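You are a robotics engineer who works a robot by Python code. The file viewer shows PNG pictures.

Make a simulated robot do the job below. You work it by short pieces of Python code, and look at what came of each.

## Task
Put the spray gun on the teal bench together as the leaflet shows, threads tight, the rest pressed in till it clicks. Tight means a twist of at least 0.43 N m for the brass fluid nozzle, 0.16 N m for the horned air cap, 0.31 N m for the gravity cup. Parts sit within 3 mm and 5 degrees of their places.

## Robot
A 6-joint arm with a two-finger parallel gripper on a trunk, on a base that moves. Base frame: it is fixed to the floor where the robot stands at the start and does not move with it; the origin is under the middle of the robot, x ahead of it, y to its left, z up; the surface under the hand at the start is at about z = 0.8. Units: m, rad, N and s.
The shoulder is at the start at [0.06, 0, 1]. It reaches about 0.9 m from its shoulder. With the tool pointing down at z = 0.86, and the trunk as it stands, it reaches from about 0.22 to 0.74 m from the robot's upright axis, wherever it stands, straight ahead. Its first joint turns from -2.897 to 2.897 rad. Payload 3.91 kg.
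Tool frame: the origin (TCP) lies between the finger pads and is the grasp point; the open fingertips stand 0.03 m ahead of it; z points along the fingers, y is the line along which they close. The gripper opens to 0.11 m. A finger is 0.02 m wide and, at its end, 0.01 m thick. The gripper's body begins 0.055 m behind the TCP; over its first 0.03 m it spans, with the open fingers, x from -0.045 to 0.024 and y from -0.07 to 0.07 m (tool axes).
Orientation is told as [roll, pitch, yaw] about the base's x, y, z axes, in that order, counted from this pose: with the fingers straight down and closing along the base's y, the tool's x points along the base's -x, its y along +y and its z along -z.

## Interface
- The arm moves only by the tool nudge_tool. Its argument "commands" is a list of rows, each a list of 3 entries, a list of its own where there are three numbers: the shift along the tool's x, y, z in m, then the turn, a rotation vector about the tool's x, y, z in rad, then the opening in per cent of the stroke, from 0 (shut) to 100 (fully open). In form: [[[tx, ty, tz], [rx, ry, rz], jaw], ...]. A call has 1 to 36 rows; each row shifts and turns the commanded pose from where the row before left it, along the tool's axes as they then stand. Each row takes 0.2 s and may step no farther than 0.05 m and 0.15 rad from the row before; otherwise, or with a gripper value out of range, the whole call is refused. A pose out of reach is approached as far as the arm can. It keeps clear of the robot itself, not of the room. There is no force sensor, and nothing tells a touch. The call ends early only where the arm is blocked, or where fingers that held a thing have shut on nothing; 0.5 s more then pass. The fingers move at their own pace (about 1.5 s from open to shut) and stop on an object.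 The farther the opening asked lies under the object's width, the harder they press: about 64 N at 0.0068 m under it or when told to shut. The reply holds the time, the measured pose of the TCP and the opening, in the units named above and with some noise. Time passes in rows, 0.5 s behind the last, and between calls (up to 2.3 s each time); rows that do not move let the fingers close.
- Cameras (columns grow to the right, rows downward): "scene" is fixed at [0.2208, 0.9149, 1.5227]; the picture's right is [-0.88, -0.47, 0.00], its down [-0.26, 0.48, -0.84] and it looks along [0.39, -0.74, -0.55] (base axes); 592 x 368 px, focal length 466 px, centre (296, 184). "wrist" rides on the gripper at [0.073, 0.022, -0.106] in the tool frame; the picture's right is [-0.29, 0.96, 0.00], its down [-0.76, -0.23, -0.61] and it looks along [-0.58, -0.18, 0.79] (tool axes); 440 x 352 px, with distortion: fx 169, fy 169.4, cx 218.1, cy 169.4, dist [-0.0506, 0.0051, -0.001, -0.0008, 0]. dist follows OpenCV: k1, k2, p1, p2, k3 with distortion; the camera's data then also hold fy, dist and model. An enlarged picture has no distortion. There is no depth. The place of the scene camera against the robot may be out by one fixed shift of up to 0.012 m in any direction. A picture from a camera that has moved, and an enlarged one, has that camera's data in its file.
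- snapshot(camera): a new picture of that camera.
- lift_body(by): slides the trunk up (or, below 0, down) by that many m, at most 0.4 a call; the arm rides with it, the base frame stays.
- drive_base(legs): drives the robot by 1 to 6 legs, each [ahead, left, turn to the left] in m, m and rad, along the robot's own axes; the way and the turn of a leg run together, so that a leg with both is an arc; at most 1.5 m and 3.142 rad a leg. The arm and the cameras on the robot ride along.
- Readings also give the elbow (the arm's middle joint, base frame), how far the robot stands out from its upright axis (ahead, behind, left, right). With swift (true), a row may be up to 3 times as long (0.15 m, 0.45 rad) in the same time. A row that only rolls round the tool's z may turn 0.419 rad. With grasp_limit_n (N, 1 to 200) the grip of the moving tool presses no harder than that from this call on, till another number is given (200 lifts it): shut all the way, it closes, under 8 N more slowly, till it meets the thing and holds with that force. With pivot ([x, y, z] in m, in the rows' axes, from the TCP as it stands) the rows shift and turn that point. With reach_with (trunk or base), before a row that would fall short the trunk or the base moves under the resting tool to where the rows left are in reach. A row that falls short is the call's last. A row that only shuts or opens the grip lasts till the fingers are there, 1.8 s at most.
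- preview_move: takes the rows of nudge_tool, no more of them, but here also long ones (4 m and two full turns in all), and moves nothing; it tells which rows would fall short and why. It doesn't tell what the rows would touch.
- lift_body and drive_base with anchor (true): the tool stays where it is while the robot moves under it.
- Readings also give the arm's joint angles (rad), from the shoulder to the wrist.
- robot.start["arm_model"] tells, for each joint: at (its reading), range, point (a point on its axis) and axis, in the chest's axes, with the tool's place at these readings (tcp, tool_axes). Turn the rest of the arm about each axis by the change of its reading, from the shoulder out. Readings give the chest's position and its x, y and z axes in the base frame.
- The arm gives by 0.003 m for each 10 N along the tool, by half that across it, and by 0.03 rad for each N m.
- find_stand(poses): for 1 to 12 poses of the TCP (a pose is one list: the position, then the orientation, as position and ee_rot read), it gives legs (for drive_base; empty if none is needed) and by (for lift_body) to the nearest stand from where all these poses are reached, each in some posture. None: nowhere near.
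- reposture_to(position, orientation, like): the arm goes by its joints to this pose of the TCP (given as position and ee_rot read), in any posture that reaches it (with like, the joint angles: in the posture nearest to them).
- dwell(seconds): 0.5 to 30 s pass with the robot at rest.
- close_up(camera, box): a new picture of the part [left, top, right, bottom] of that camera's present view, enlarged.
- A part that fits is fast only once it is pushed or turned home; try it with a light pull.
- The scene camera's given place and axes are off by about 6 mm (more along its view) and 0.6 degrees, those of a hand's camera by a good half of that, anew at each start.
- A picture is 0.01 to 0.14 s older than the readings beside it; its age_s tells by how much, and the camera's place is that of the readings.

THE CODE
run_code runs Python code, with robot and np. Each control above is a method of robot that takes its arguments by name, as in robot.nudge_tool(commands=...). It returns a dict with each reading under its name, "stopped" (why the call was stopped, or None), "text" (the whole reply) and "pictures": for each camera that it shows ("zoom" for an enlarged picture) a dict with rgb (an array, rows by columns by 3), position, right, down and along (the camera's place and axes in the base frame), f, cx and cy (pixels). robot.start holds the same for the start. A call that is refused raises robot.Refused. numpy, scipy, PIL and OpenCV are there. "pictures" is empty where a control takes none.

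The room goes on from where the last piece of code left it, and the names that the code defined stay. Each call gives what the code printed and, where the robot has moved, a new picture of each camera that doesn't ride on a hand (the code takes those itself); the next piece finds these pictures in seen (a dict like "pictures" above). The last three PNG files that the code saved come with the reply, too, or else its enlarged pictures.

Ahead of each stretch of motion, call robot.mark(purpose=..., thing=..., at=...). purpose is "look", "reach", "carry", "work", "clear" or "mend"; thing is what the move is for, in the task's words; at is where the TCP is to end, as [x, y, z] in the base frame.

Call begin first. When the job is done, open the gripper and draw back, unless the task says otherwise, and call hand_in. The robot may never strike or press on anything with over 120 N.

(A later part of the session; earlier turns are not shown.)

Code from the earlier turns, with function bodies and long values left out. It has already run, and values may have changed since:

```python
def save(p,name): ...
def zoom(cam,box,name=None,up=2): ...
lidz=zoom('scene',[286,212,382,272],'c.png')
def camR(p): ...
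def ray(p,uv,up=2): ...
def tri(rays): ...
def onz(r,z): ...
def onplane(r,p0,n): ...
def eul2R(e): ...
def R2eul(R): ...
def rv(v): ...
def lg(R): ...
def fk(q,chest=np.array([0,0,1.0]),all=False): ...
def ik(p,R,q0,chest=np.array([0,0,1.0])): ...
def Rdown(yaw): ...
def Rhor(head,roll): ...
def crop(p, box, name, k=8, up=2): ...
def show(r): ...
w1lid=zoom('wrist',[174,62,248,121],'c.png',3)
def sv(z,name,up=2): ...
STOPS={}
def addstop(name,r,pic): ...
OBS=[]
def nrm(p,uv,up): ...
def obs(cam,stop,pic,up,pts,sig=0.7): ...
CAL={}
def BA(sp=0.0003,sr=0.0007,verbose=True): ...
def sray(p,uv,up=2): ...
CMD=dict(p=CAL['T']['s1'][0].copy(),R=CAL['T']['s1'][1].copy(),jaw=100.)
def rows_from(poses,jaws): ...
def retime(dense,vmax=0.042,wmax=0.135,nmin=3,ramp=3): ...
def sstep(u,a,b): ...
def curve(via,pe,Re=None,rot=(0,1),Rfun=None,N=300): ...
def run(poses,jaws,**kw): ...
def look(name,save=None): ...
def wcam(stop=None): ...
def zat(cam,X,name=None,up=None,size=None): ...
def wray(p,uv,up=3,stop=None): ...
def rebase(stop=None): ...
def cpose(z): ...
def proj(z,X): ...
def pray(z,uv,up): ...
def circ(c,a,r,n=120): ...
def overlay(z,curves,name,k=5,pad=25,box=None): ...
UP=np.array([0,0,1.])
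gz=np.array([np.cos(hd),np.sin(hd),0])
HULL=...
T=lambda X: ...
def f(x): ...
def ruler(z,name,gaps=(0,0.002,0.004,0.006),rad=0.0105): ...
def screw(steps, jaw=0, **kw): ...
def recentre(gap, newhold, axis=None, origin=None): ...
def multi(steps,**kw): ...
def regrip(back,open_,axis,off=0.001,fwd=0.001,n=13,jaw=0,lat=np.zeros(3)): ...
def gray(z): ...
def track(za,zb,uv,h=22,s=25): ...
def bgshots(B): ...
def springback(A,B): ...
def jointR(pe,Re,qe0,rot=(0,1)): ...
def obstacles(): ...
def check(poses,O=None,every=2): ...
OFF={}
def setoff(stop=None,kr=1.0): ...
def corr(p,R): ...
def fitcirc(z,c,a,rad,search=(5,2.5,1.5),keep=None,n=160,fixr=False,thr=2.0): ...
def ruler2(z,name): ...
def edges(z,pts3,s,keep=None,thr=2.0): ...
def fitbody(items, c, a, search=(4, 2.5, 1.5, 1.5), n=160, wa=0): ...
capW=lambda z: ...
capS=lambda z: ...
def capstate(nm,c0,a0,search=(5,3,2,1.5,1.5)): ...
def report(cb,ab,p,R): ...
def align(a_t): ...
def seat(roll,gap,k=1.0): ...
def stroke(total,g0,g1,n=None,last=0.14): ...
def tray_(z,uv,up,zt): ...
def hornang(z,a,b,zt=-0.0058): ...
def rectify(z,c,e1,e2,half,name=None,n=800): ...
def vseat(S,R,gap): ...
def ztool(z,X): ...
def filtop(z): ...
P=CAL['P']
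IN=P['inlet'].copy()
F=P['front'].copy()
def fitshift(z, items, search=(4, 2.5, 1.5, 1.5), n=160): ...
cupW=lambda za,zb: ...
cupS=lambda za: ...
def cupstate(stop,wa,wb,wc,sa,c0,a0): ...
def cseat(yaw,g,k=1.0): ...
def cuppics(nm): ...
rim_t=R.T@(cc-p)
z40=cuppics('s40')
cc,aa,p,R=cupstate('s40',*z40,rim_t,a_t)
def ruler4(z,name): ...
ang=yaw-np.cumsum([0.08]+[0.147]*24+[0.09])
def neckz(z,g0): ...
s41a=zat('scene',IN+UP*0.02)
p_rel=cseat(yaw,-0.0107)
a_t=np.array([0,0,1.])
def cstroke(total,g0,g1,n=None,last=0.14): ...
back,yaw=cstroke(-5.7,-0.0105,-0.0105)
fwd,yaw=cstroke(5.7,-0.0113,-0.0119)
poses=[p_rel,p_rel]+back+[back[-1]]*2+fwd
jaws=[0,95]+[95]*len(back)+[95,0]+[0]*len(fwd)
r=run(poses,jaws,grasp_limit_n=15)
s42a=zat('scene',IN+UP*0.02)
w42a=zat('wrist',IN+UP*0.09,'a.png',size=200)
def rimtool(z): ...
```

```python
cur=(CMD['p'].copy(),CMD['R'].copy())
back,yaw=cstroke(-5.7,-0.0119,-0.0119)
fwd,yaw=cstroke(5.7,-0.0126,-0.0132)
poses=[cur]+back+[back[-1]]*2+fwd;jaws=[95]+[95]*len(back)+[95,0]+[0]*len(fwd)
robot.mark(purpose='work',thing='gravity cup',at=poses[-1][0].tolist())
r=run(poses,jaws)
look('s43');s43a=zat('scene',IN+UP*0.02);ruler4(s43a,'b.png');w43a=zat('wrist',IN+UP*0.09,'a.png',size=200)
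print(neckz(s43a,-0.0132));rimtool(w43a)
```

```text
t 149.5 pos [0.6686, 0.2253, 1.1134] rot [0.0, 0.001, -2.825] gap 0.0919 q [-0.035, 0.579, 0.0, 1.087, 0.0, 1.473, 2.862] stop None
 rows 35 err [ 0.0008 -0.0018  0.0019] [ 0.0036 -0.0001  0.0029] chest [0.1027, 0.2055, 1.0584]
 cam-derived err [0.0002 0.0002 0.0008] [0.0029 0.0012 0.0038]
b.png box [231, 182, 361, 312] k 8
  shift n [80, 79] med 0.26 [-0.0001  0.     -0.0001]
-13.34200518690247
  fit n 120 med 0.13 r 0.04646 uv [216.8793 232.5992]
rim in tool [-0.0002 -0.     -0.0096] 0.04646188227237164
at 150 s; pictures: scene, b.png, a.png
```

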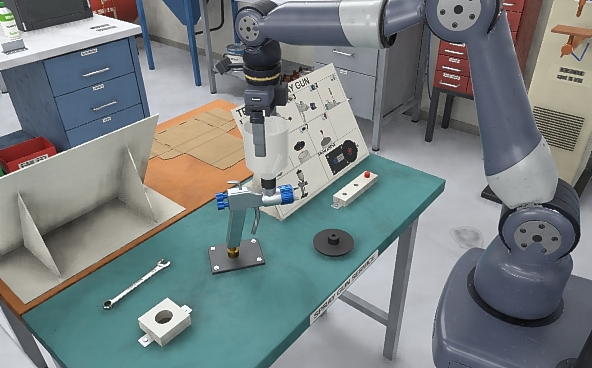

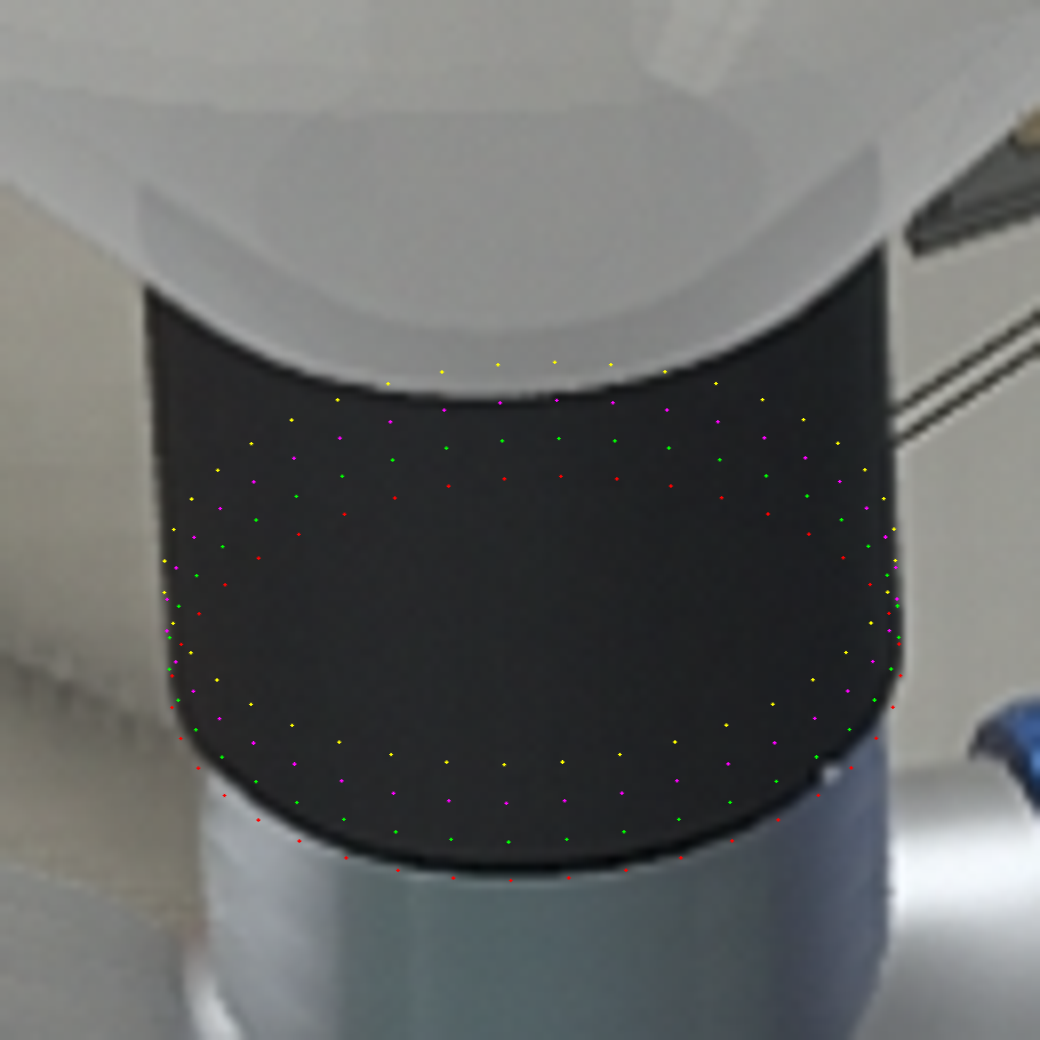

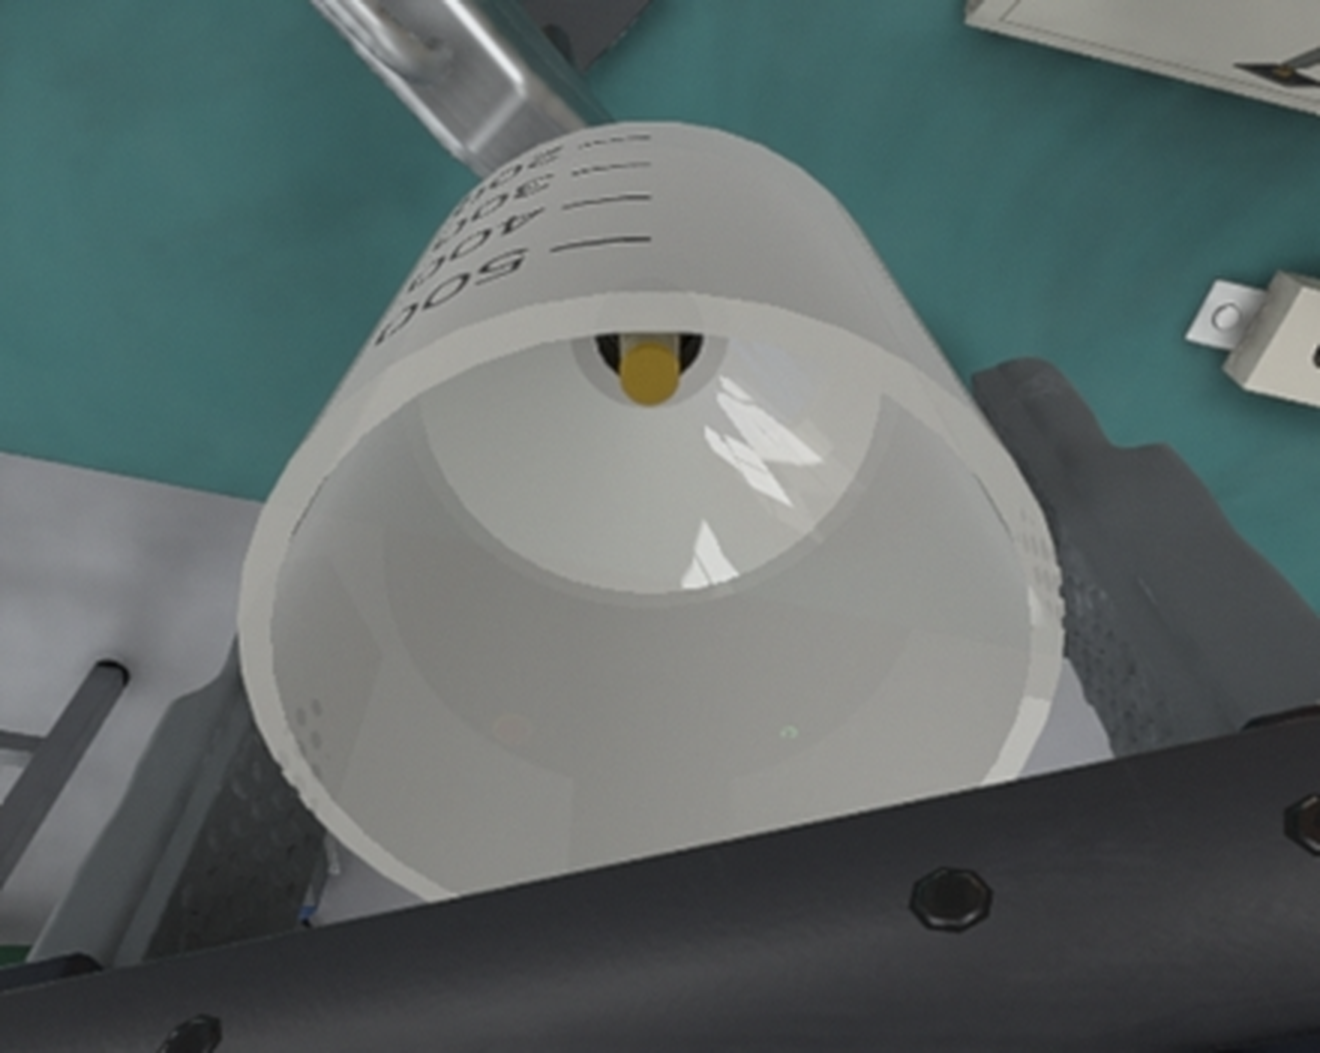

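```python
cur=(CMD['p'].copy(),CMD['R'].copy())
back,yaw=cstroke(-5.1,-0.0133,-0.0133)
fwd,yaw=cstroke(3.70,-0.0138,-0.0142,n=10,last=0.10)
poses=[cur]+back+[back[-1]]*2+fwd;jaws=[95]+[95]*len(back)+[95,0]+[0]*len(fwd)
robot.mark(purpose='work',thing='gravity cup',at=poses[-1][0].tolist())
r=run(poses,jaws)
w44=look('s44');s44a=zat('scene',IN+UP*0.02,'b.png');w44a=zat('wrist',IN+UP*0.09,'a.png',size=200);sv(w44,'c.png')
print(neckz(s44a,-0.0141),'J7+yaw',r['joint angles'][6]+yaw,'(free: 0.035)')
```

```text
t 157.0 pos [0.6682, 0.2269, 1.1111] rot [0.005, 0.002, -1.408] gap 0.0918 q [-0.035, 0.579, 0.0, 1.091, 0.002, 1.466, 1.447] stop None
 rows 29 err [ 0.0004 -0.0002  0.0006] [ 0.006  -0.0038  0.0199] chest [0.1027, 0.2054, 1.0583]
 cam-derived err [-0.0003 -0.001   0.0003] [0.0044 0.0002 0.0198]
  shift n [80, 79] med 0.13 [-0. -0.  0.]
-14.074167203929258 J7+yaw 0.021664625997168674 (free: 0.035)
at 157 s; pictures: scene, b.png, a.png, c.png
```

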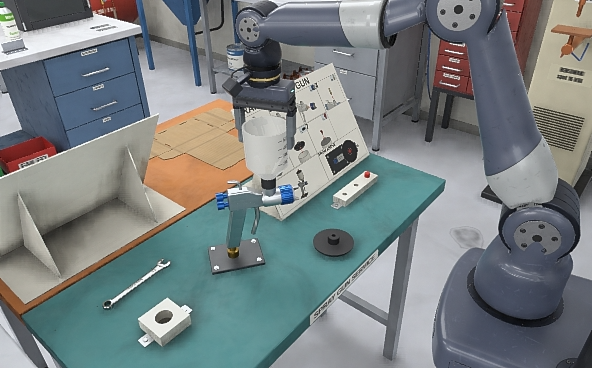

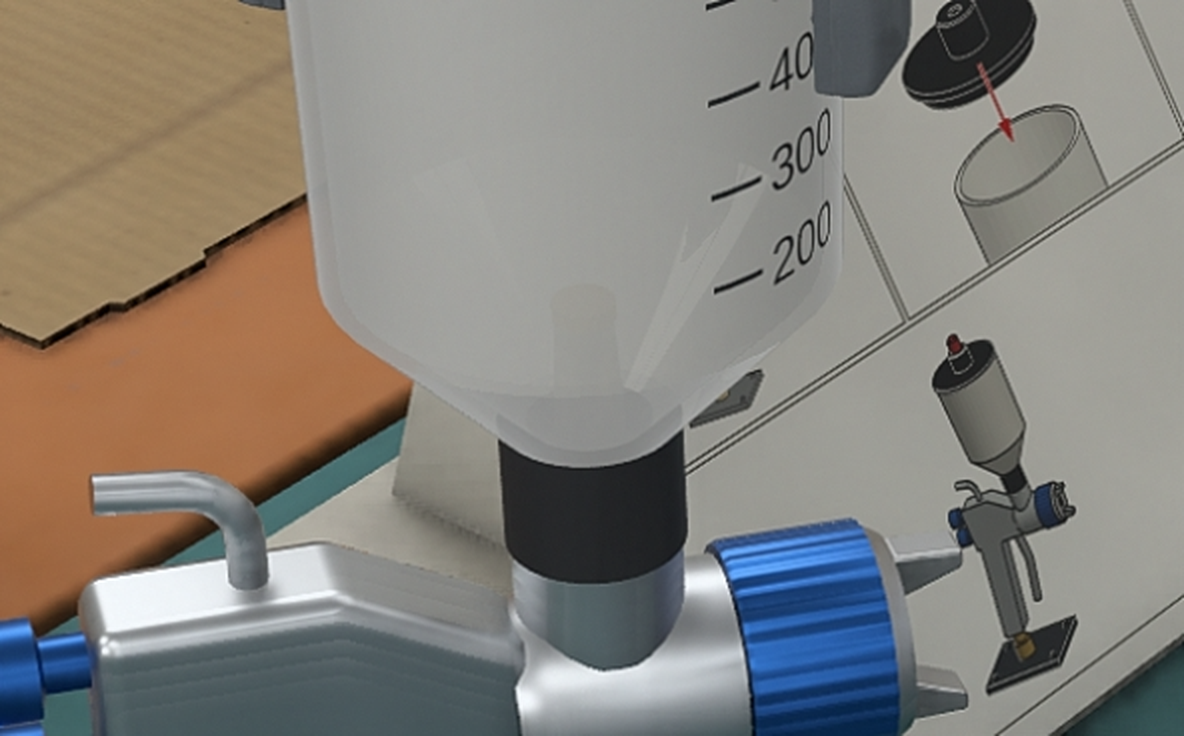

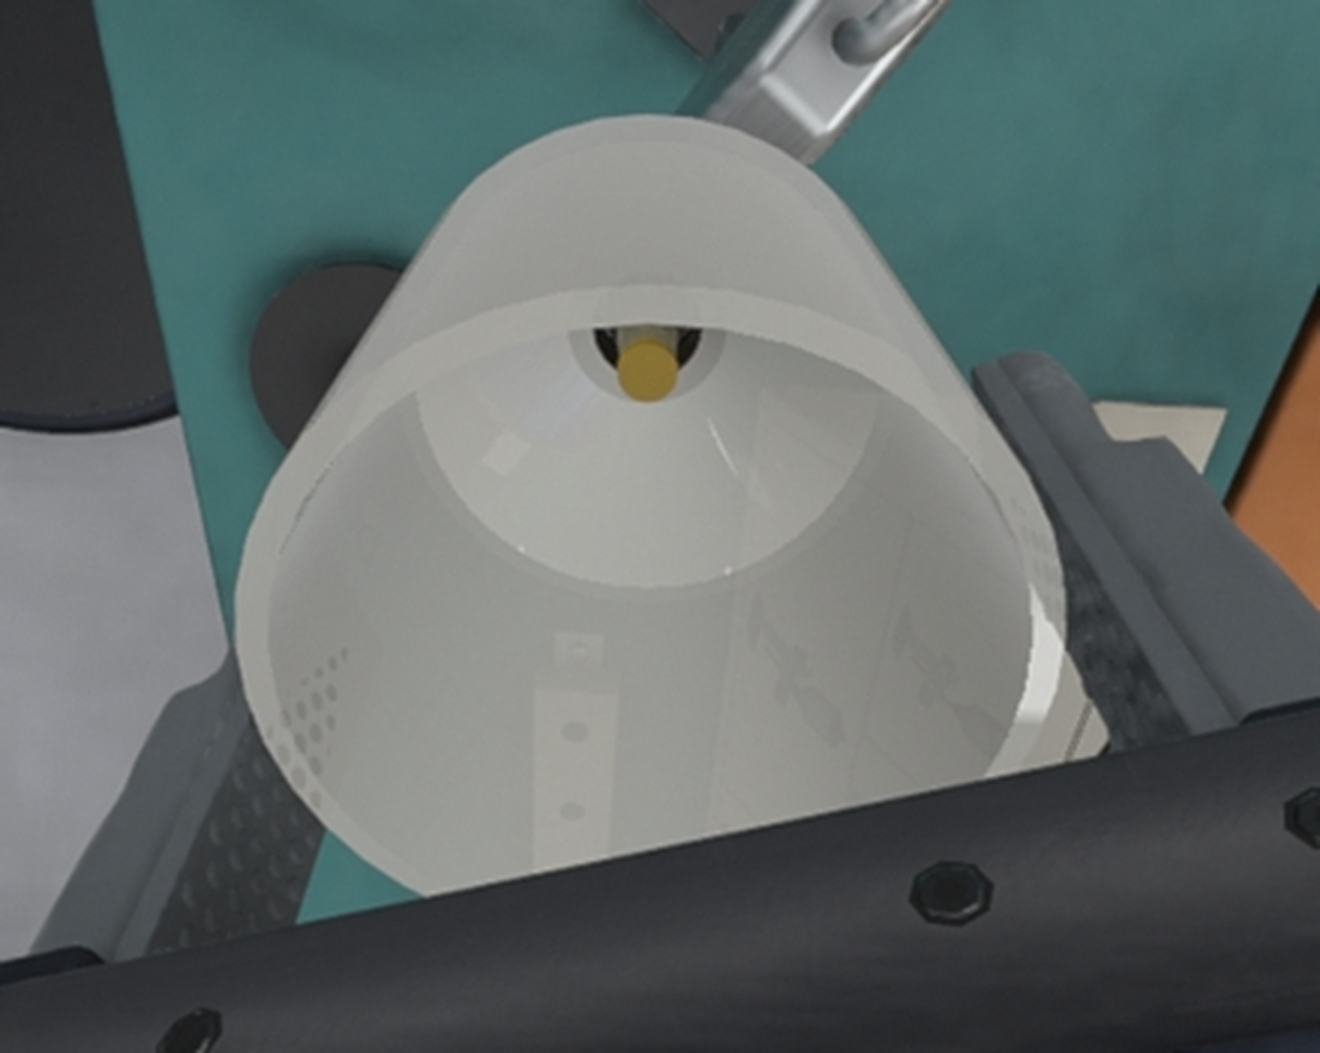

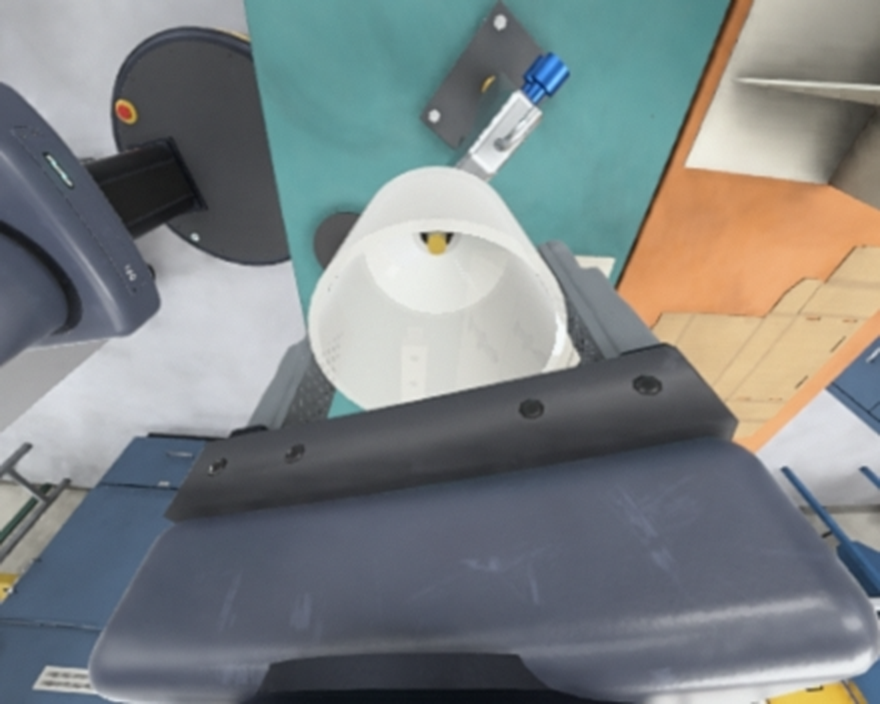

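```python
poses=[cseat(yaw-a,-0.0142) for a in (0.03,0.06,0.06)];yaw-=0.06
robot.mark(purpose='work',thing='gravity cup',at=poses[-1][0].tolist())
r=run(poses,0)
look('s45');s45a=zat('scene',IN+UP*0.02,'b.png')
print('J7+yaw',r['joint angles'][6]+yaw,track(s44a,s45a,(366,94),h=16,s=12))
```

```text
t 157.6 pos [0.6682, 0.2269, 1.1111] rot [0.003, 0.0, -1.465] gap 0.0918 q [-0.035, 0.579, 0.0, 1.093, 0.0, 1.466, 1.504] stop None
 rows 3 err [ 0.0004 -0.0002  0.0006] [ 0.0036 -0.0022  0.0229] chest [0.1027, 0.2054, 1.0584]
 cam-derived err [ 0.0006 -0.0009 -0.0006] [ 0.0038 -0.0029  0.0222]
J7+yaw 0.01866462599716856 (array([-7.4784,  2.7544]), np.float32(0.927086))
at 158 s; pictures: scene, b.png
```

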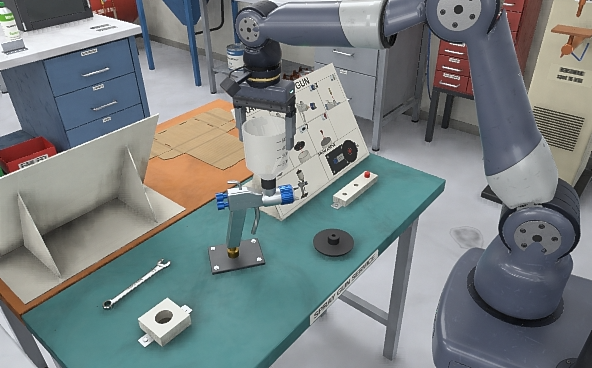

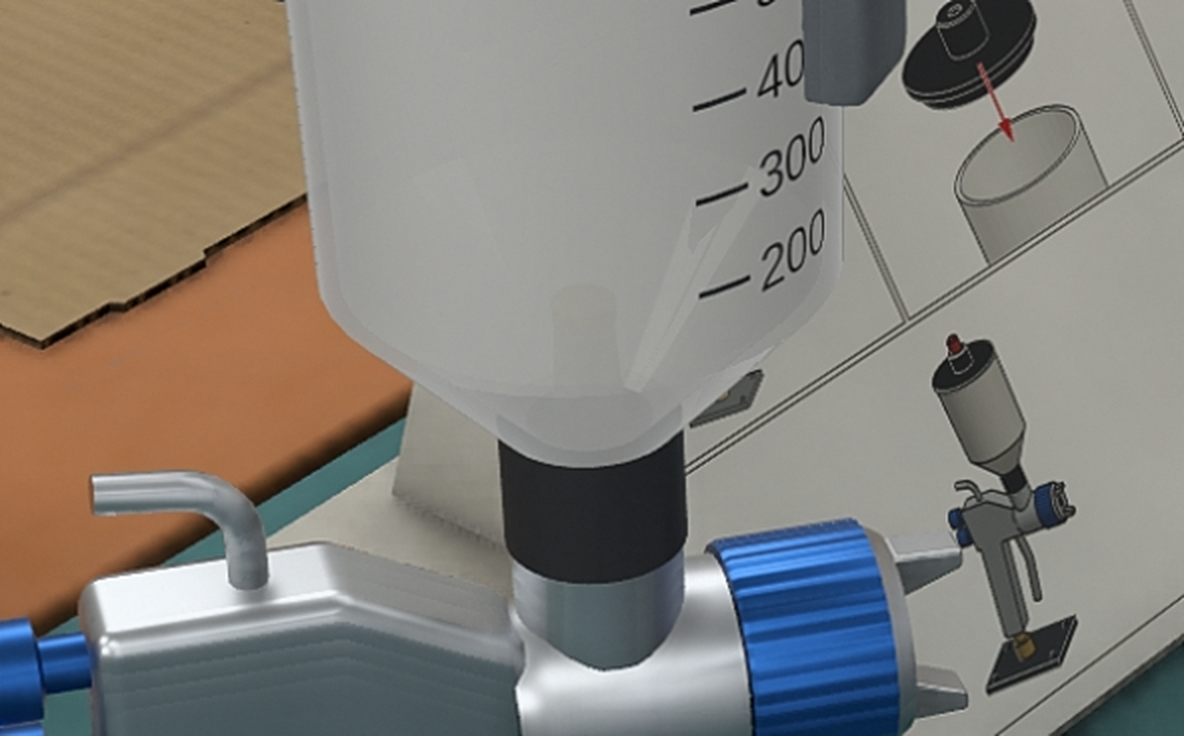

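```python
poses=[cseat(yaw-a,-0.0142) for a in (0.04,0.08,0.08)];yaw-=0.08
robot.mark(purpose='work',thing='gravity cup',at=poses[-1][0].tolist())
r=run(poses,0)
look('s46');s46a=zat('scene',IN+UP*0.02,'a.png');lag=r['joint angles'][6]+yaw
print('J7+yaw',lag,track(s45a,s46a,(360,97),h=16,s=16))
BX=[[40,25,114,84],[60,90,134,149],[330,110,404,169],[366,150,440,209]]
A=bgshots(BX)
robot.mark(purpose='clear',thing='gravity cup',at=CMD['p'].tolist())
r=run([poses[-1]],100)
look('s47');B=bgshots(BX);print('spring',springback(A,B),r['joint angles'][6]+yaw)
s47a=zat('scene',IN+UP*0.02,'b.png');print(track(s46a,s47a,(350,100),h=16,s=16),neckz(s47a,-0.0141))
w47a=zat('wrist',IN+UP*0.10,size=200);s47b=zat('scene',IN+UP*0.125,'c.png',size=97)
```

```text
t 158.5 pos [0.6678, 0.2283, 1.1118] rot [-0.001, -0.003, -1.55] gap 0.0913 q [-0.037, 0.579, 0.0, 1.089, -0.003, 1.471, 1.59] stop None
 rows 3 err [0.     0.0012 0.0013] [0.0003 0.0018 0.0179] chest [0.1029, 0.2071, 1.0596]
 cam-derived err [ 0.0004 -0.0001  0.0012] [0.0001 0.0001 0.0176]
J7+yaw 0.024664625997168566 (array([-2.3936,  0.7676]), np.float32(0.97117394))
t 159.0 pos [0.6679, 0.2283, 1.1123] rot [0.0, -0.004, -1.567] gap 0.11 q [-0.038, 0.579, 0.0, 1.087, -0.003, 1.473, 1.607] stop None
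 rows 1 err [0.0001 0.0012 0.0018] [-0.0007  0.0008  0.0009] chest [0.1028, 0.2071, 1.0597]
 cam-derived err [0.0006 0.0002 0.0014] [-0.0008 -0.0001  0.0027]
spring (array([-0.0003, -0.0004,  0.0157]), 83, np.float64(0.00025091423201739627)) 0.04166462599716847
  shift n [80, 79] med 0.13 [-0. -0.  0.]
(array([0.0764, 0.023 ]), np.float32(0.9852229)) -14.09151845224378
at 159 s; pictures: scene, a.png, b.png, c.png
```

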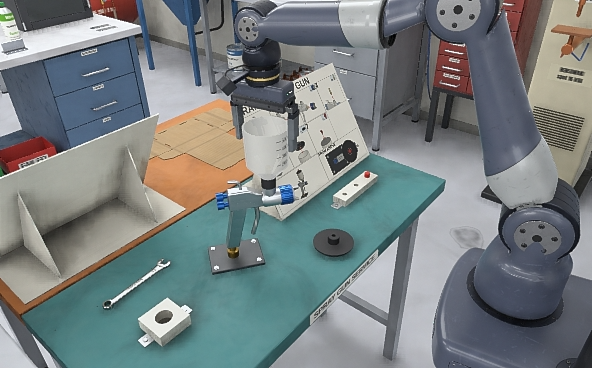

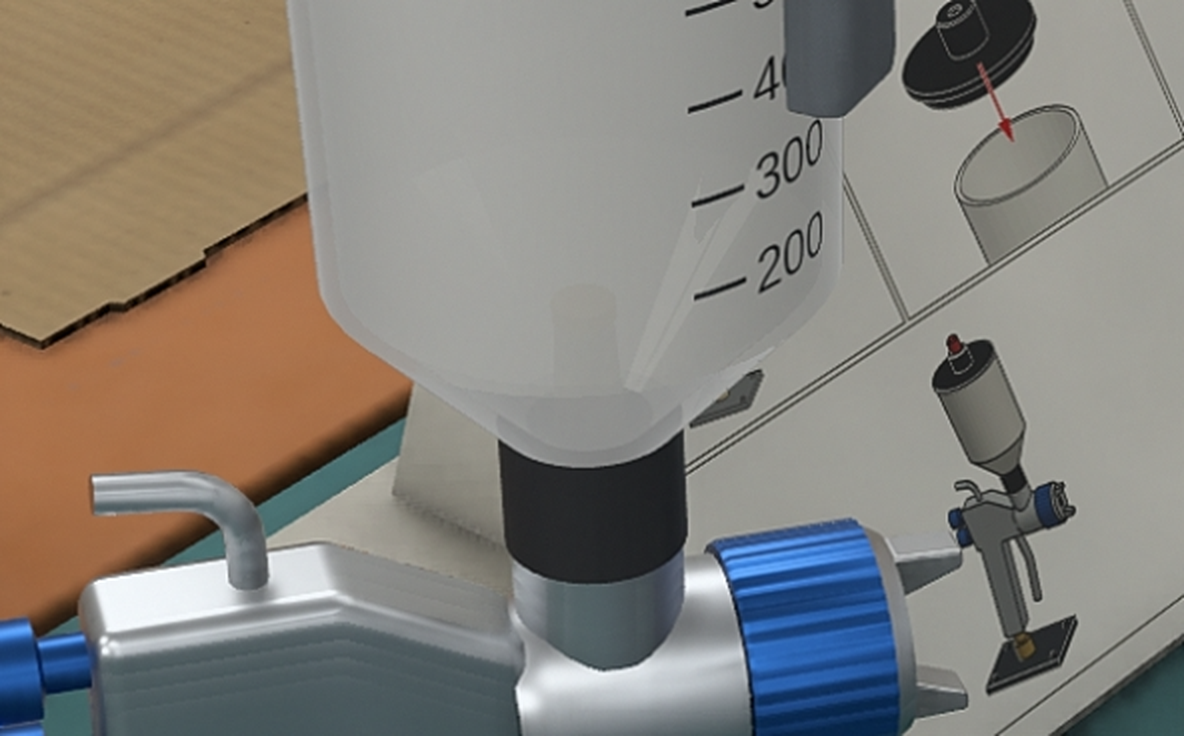

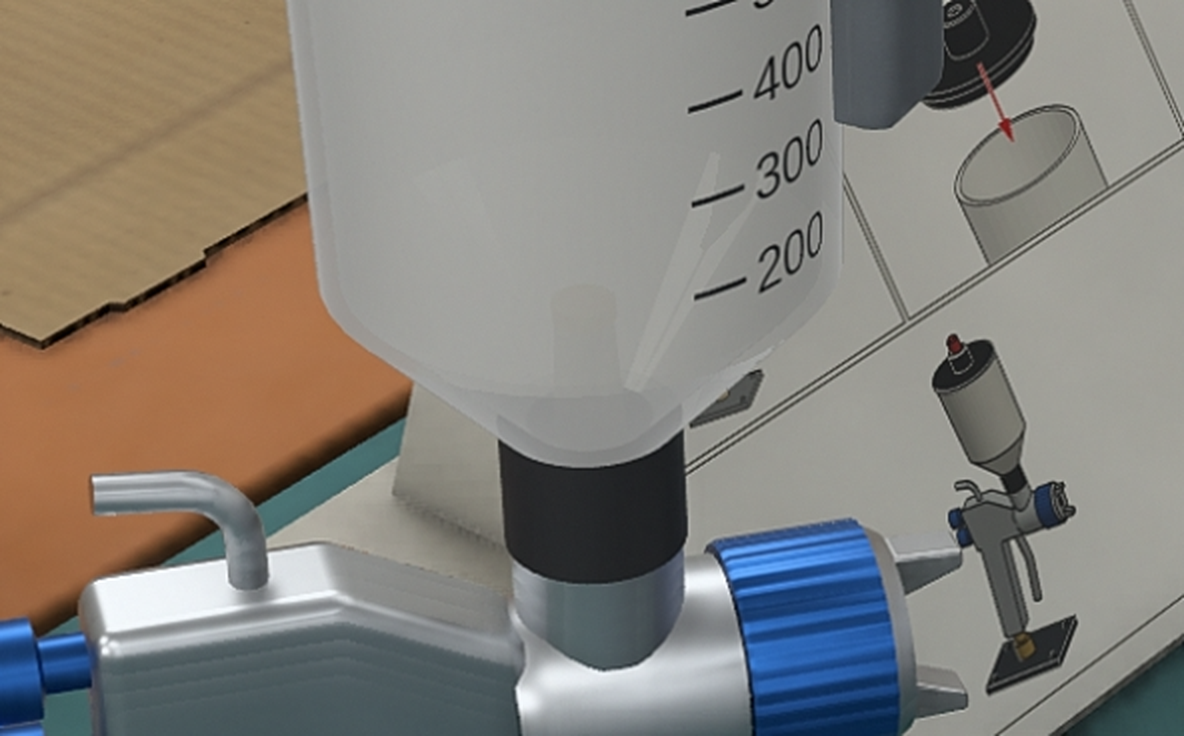

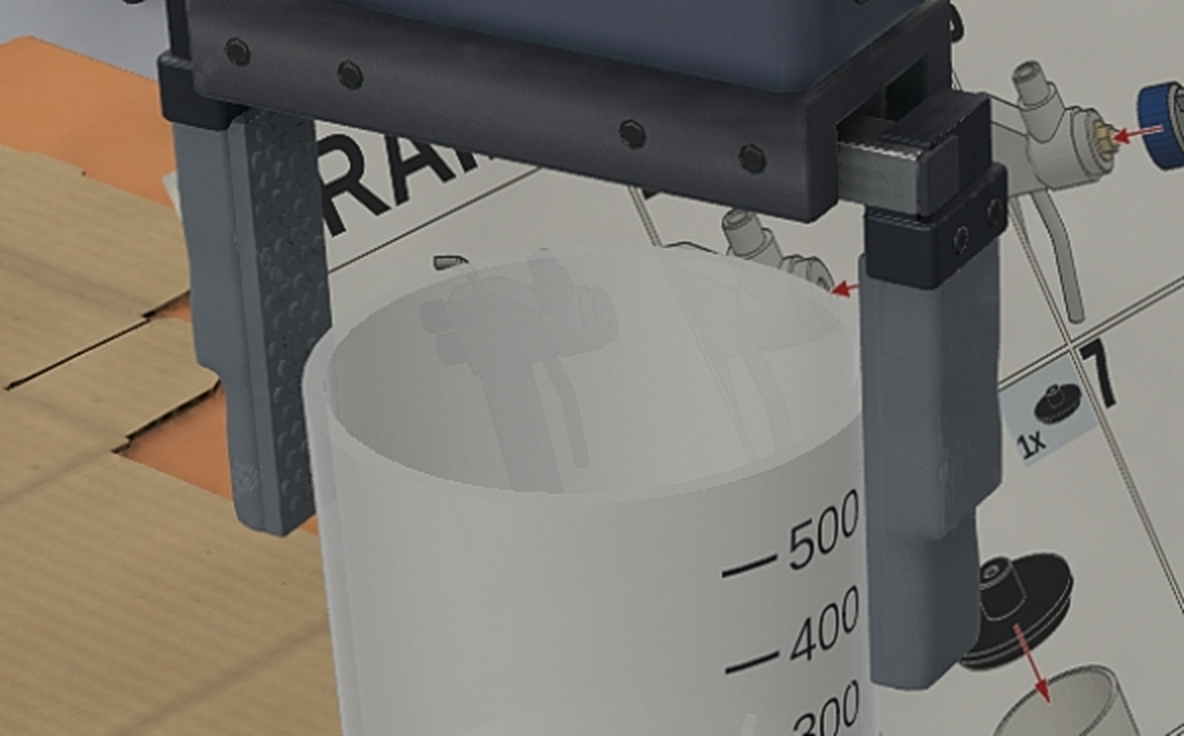

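```python
RIM=IN+UP*(0.140-0.0141);lp=P['lid_hole'].copy();print(lp)
cs=[circ(lp,UP,0.005,24),circ(lp-UP*0.001,UP,0.014,40),circ(lp-UP*0.016,UP,0.014,40),circ(lp-UP*0.016,UP,0.048,90),circ(lp-UP*0.020,UP,0.048,90),circ(lp-UP*0.028,UP,0.043,90)]
overlay(lidz,cs,'a.png');overlay(w1lid,cs,'b.png')
def obstacles():
    return np.vstack([[F+gz*t for t in np.linspace(0,0.14,8)],[F-gz*0.031+UP*s for s in (-0.016,0,0.016)],circ(F-gz*0.016,gz,0.021,12)]+[circ(RIM-UP*h,UP,0.0465,36) for h in (0,0.03,0.06,0.085)])
HULL2=np.vstack([HULL[:11],HULL[12:],[[x,y,z] for x in (-.024,.024) for y in (-.045,-.02,.02,.045) for z in (-.055,-.075,-.095)],[[x,0,z] for x in (-.045,.024) for z in (-.055,-.095)],[[0,y,z] for y in (-.055,.055) for z in (0.03,0)]])
HULL2[:4,0]=-0.024
Rl=Rdown(np.radians(8));hov=np.r_[lp[:2],0.885];pc=CMD['p']
setoff('s47')
dense=curve([pc+UP*0.105,[0.535,0.14,1.17],hov+[-0.005,-0.003,0.12]],hov,Rl,rot=(0.12,0.7))
poses,u=retime(dense,vmax=0.042,wmax=0.145);check(poses,obstacles(),1)
jaws=100-58*sstep(u,0.25,0.6)
print(robot.preview_move(commands=rows_from(poses,jaws))['text'])
```

```text
[0.5481 0.1466 0.83  ]
a.png box [142, 72, 443, 301] k 3
b.png box [105, 63, 331, 302] k 4
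true-cmd [0.0006 0.0002 0.0014] [-0.0008 -0.0001  0.0027]
0 [0.667 0.227 1.124] [-0.04  0.57  0.    1.07 -0.    1.5   1.61] 0.0 low 1.094 near 0.009
1 [0.665 0.225 1.151] [-0.04  0.55  0.    1.01 -0.    1.57  1.61] 0.0 low 1.121 near 0.005
2 [0.649 0.215 1.186] [-0.02  0.5   0.    0.99 -0.    1.65  1.55] 0.0 low 1.156 near 0.037
3 [0.625 0.199 1.197] [ 0.02  0.43  0.    1.06 -0.    1.65  1.38] 0.0 low 1.167 near 0.053
4 [0.607 0.187 1.194] [ 0.04  0.38  0.    1.13 -0.    1.63  1.22] 0.0 low 1.164 near 0.049
5 [0.592 0.177 1.189] [ 0.07  0.34  0.    1.2  -0.    1.6   1.05] 0.0 low 1.159 near 0.04
6 [0.579 0.169 1.182] [ 0.09  0.31  0.    1.26 -0.    1.57  0.89] 0.0 low 1.152 near 0.032
7 [0.568 0.162 1.174] [ 0.11  0.28  0.    1.31 -0.    1.54  0.73] 0.0 low 1.144 near 0.03
8 [0.559 0.155 1.164] [ 0.13  0.26  0.    1.37 -0.    1.51  0.57] 0.0 low 1.134 near 0.035
9 [0.551 0.15  1.152] [ 0.14  0.25  0.    1.42 -0.    1.47  0.42] 0.0 low 1.122 near 0.046
10 [0.545 0.146 1.138] [ 0.16  0.24  0.    1.47 -0.    1.43  0.27] 0.0 low 1.108 near 0.06
11 [0.541 0.143 1.122] [ 0.17  0.25  0.    1.52 -0.    1.38  0.12] 0.0 low 1.092 near 0.07
12 [0.539 0.142 1.103] [ 0.17  0.26  0.    1.56 -0.    1.32 -0.03] 0.0 low 1.073 near 0.063
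13 [0.539 0.142 1.081] [ 0.17  0.28  0.    1.6  -0.    1.26 -0.16] 0.0 low 1.051 near 0.061
14 [0.541 0.143 1.046] [ 0.17  0.33  0.    1.66 -0.    1.16 -0.29] 0.0 low 1.016 near 0.067
15 [0.543 0.144 1.006] [ 0.16  0.39  0.    1.71 -0.    1.04 -0.3 ] 0.0 low 0.976 near 0.065
16 [0.545 0.145 0.966] [ 0.16  0.47  0.    1.75 -0.    0.92 -0.3 ] 0.0 low 0.936 near 0.059
17 [0.546 0.146 0.925] [ 0.16  0.56  0.    1.78 -0.    0.81 -0.3 ] 0.0 low 0.895 near 0.044
18 [0.548 0.146 0.898] [ 0.16  0.62  0.    1.79 -0.    0.73 -0.29] 0.0 low 0.868 near 0.041
19 [0.548 0.147 0.885] [ 0.15  0.65  0.    1.79 -0.    0.7  -0.29] 0.0 low 0.855 near 0.041
every row is in reach
at 159 s; pictures: scene, a.png, b.png
```

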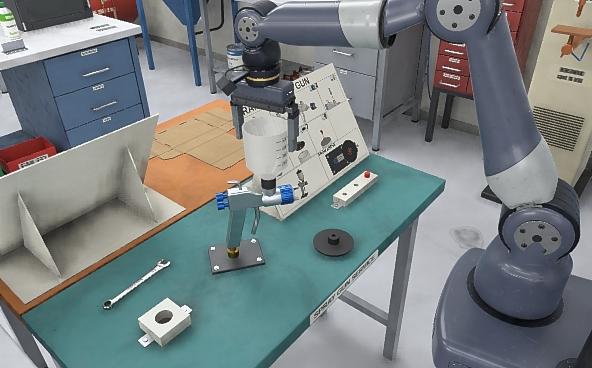

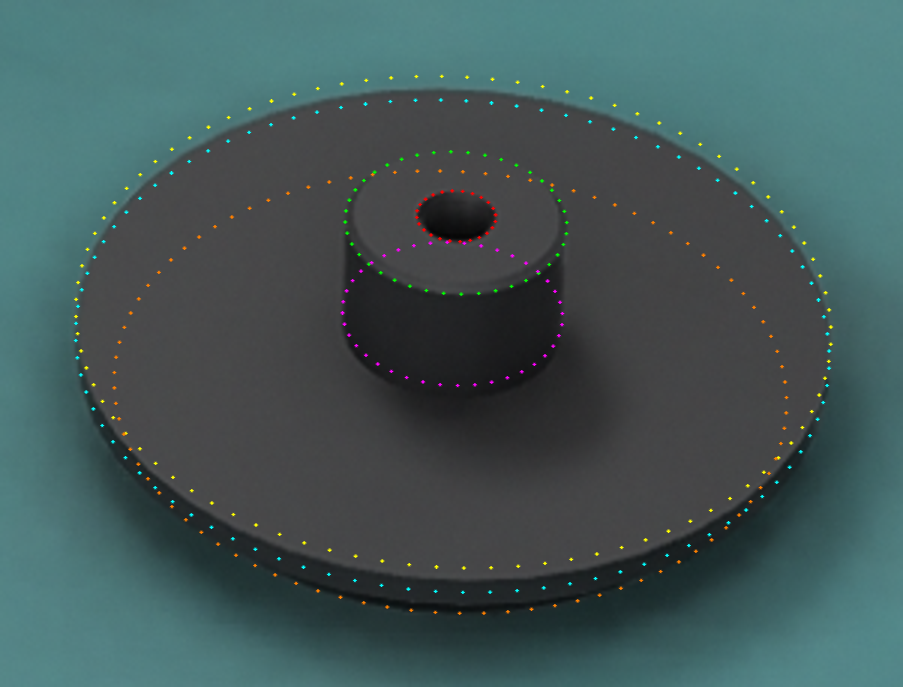

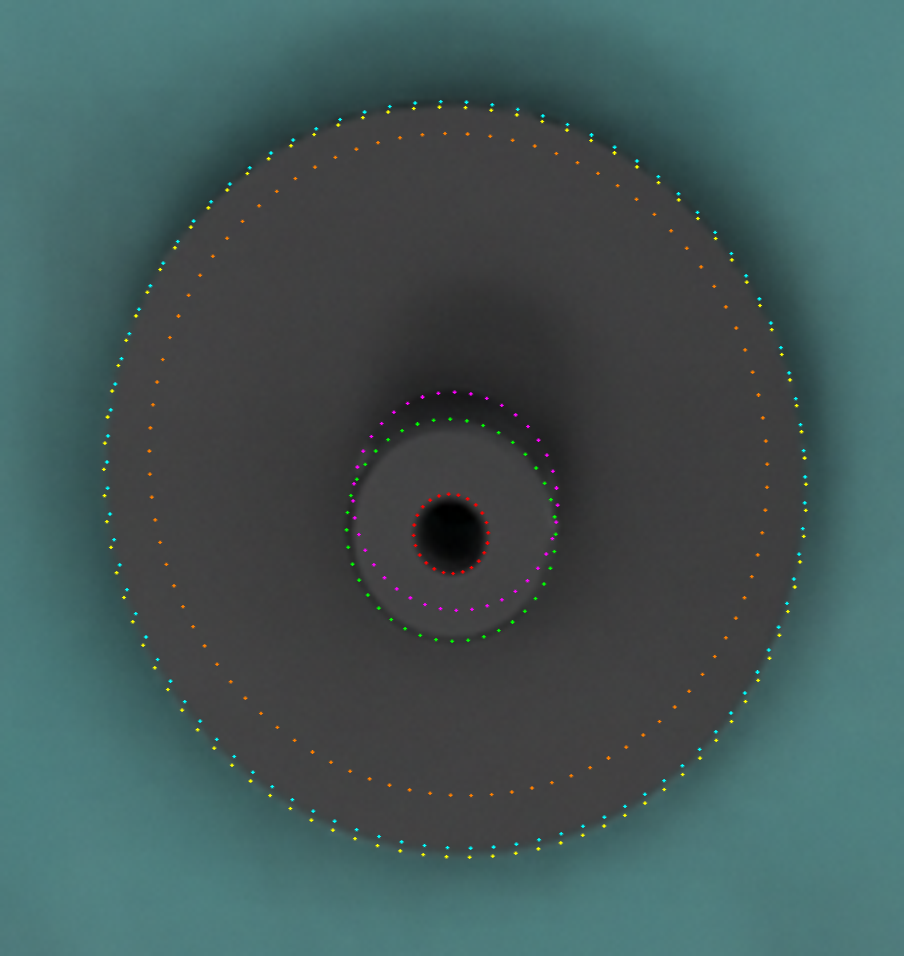

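```python
dense=curve([pc+UP*0.02,pc+UP*0.085,[0.535,0.14,1.175],hov+[-0.005,-0.003,0.12]],hov,Rl,rot=(0.12,0.7))
poses,u=retime(dense,vmax=0.042,wmax=0.145);check(poses[:8],obstacles(),1)
jaws=100-58*sstep(u,0.25,0.6)
robot.mark(purpose='reach',thing='cup lid',at=[float(lp[0]),float(lp[1]),0.843])
r=run(poses,jaws)
look('s48');w48a=zat('wrist',lp,'a.png',size=120);s48a=zat('scene',lp+UP*0.01,'b.png');s48b=zat('scene',RIM+UP*0.01,'c.png')
```

```text
0 [0.668 0.227 1.124] [-0.04  0.57  0.    1.07 -0.    1.5   1.61] 0.0 low 1.094 near 0.009
1 [0.668 0.227 1.151] [-0.04  0.56  0.    1.   -0.    1.58  1.61] 0.0 low 1.121 near 0.008
2 [0.654 0.218 1.184] [-0.02  0.52  0.    0.97 -0.    1.65  1.56] 0.0 low 1.154 near 0.034
3 [0.628 0.201 1.188] [ 0.01  0.44  0.    1.07 -0.    1.63  1.39] 0.0 low 1.158 near 0.045
4 [0.61  0.189 1.186] [ 0.04  0.39  0.    1.14 -0.    1.61  1.22] 0.0 low 1.156 near 0.044
5 [0.594 0.179 1.184] [ 0.06  0.35  0.    1.2  -0.    1.59  1.06] 0.0 low 1.154 near 0.036
6 [0.581 0.17  1.18 ] [ 0.09  0.31  0.    1.26 -0.    1.57  0.9 ] 0.0 low 1.15 near 0.029
7 [0.569 0.162 1.173] [ 0.11  0.29  0.    1.31 -0.    1.54  0.73] 0.0 low 1.143 near 0.029
t 163.7 pos [0.5475, 0.1477, 0.8844] rot [-0.001, 0.001, 0.144] gap 0.0471 q [0.154, 0.653, 0.0, 1.792, -0.002, 0.696, -0.291] stop None
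 rows 20 err [-0.0006  0.0011 -0.0006] [-0.0011  0.0008  0.0044] chest [0.1025, 0.2068, 1.0597]
 cam-derived err [-0.0011  0.0023 -0.0016] [-0.0003  0.0017  0.0027]
at 164 s; pictures: scene, a.png, b.png, c.png
```

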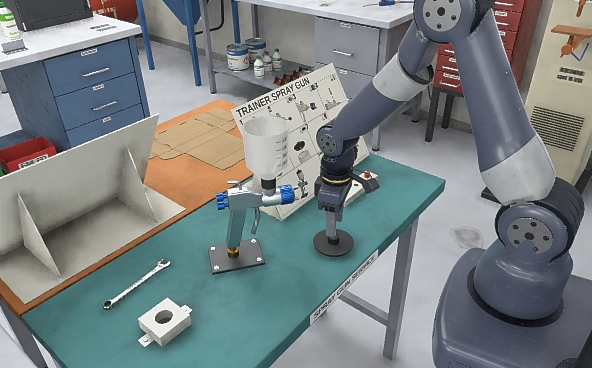

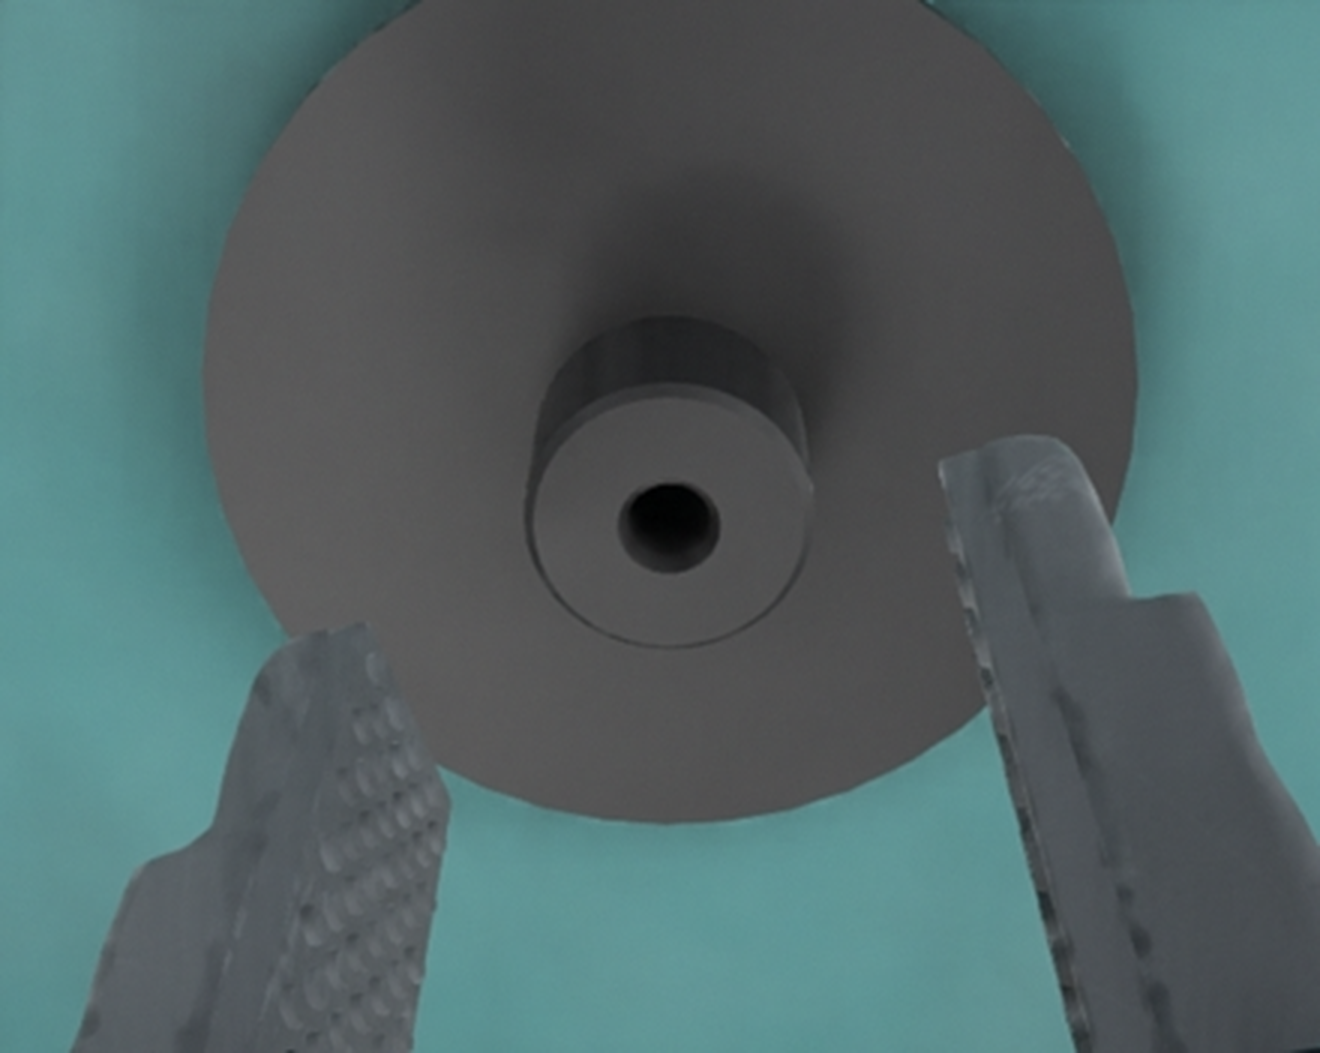

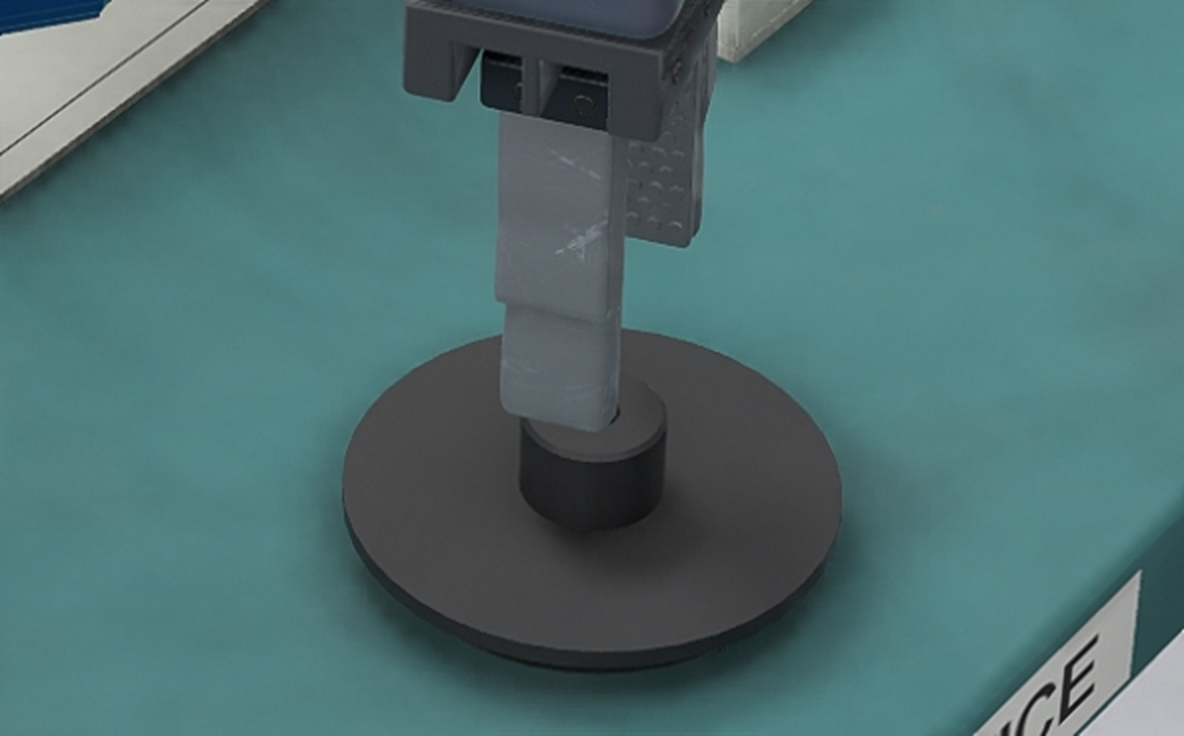

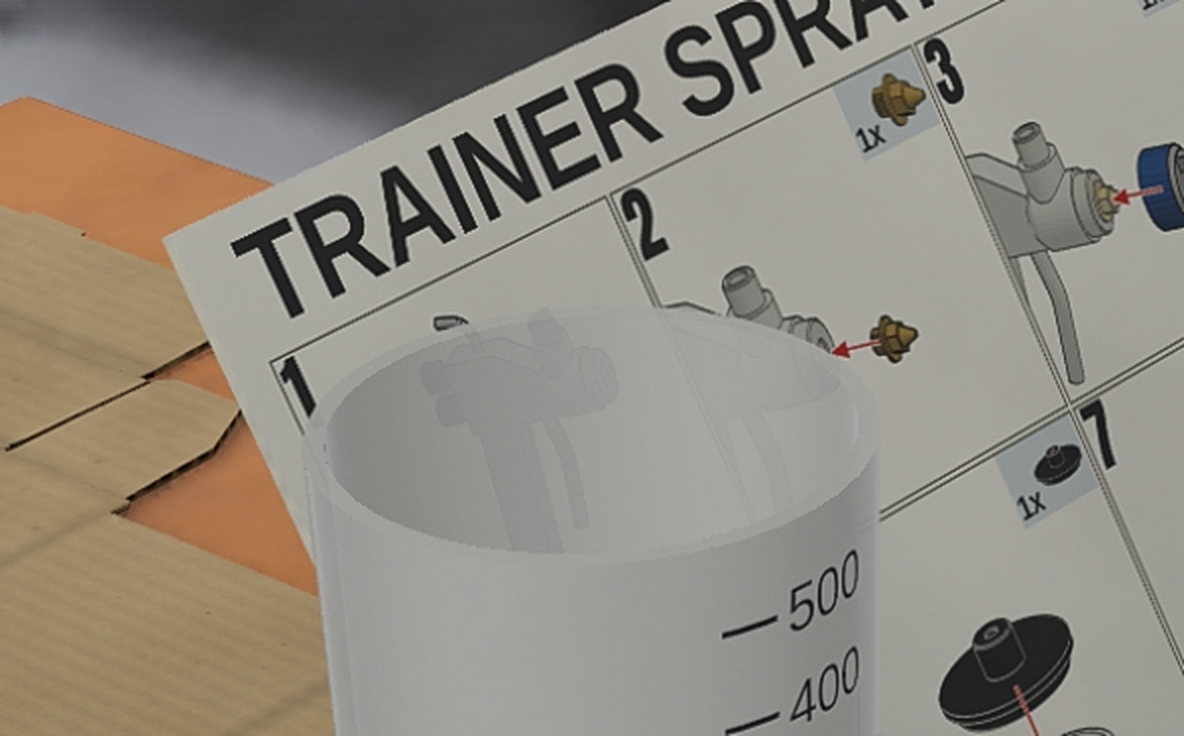

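```python
c_,r_,uvw=fitcirc(w48a,onz(pray(w48a,(669,528),3),lp[2]),UP,0.005,search=(2,1.5))
obs('w','s48',w48a,1,{'lid_hole':uvw},0.4);obs('s','s48',s48a,2,{('F',1,-1):(689,248)},1.5)
KEEP={o[1] for o in OBS};ALLSTOPS=dict(STOPS);ALLT=dict(CAL['T'])
for k in list(STOPS):
    if k not in KEEP: del STOPS[k]
BA(0.0008,0.0012,verbose=False);P=CAL['P'];lp=P['lid_hole'].copy();IN=P['inlet'].copy();F=P['front'].copy();RIM=IN+UP*0.1259;setoff();print(lp,IN)
for k in ALLT: CAL['T'].setdefault(k,ALLT[k])
tgt,Rg=corr(lp+UP*(0.0302-0.018),Rl)
poses,u=retime(curve([tgt+[0,0,0.03]],tgt,Rg),vmax=0.016,ramp=2)
jaws=list(42-6*u)+[36,0];poses+=[poses[-1]]*2
robot.mark(purpose='reach',thing='cup lid',at=tgt.tolist())
r=run(poses,jaws,grasp_limit_n=200)
look('s49');w49a=zat('wrist',lp-UP*0.015,'a.png',size=150);s49a=zat('scene',lp,'b.png')
hv,Rv=corr(RIM+UP*0.056,Rl);pc=CMD['p']
dense=curve([pc+[-0.004,-0.002,0.14],[0.535,0.138,1.17],[0.63,0.20,1.205]],hv,Rv)
poses,u=retime(dense,vmax=0.04,ramp=4)
O=obstacles()
for p_,R_ in poses: print(np.round(p_,3),round(np.linalg.norm(np.vstack([circ(p_-UP*0.032,UP,0.048,36),circ(p_-UP*0.042,UP,0.043,36)])[:,None]-O[None],axis=2).min(),3))
print(robot.preview_move(commands=rows_from(poses,[0]*len(poses)))['text'])
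```

```text
fit n 160 med 0.25 r 0.00474 uv [223.1558 176.4518]
true-cmd [-0.0013  0.0013 -0.001 ] [-0.0007  0.0016  0.0029]
[0.5484 0.1467 0.8298] [0.6684 0.2264 0.9947]
t 165.3 pos [0.549, 0.1437, 0.8452] rot [0.001, -0.002, 0.143] gap 0.0264 q [0.168, 0.754, 0.0, 1.791, 0.003, 0.595, -0.309] stop None
 rows 6 err [-0.0007 -0.0017  0.0022] [ 0.0006 -0.0003  0.0063] chest [0.1027, 0.2068, 1.0597]
 cam-derived err [-0.0017 -0.0016  0.0018] [ 0.0025 -0.      0.0043]
[0.549 0.145 0.853] 0.118
[0.549 0.145 0.873] 0.099
[0.548 0.145 0.902] 0.072
[0.547 0.144 0.942] 0.043
[0.545 0.143 0.981] 0.037
[0.543 0.142 1.021] 0.045
[0.541 0.141 1.06 ] 0.059
[0.54  0.141 1.099] 0.061
[0.544 0.144 1.138] 0.057
[0.56  0.155 1.172] 0.041
[0.59  0.174 1.19 ] 0.028
[0.622 0.195 1.194] 0.032
[0.647 0.211 1.189] 0.027
[0.662 0.22  1.182] 0.02
[0.67  0.225 1.178] 0.015
every row is in reach
at 165 s; pictures: scene, a.png, b.png
```

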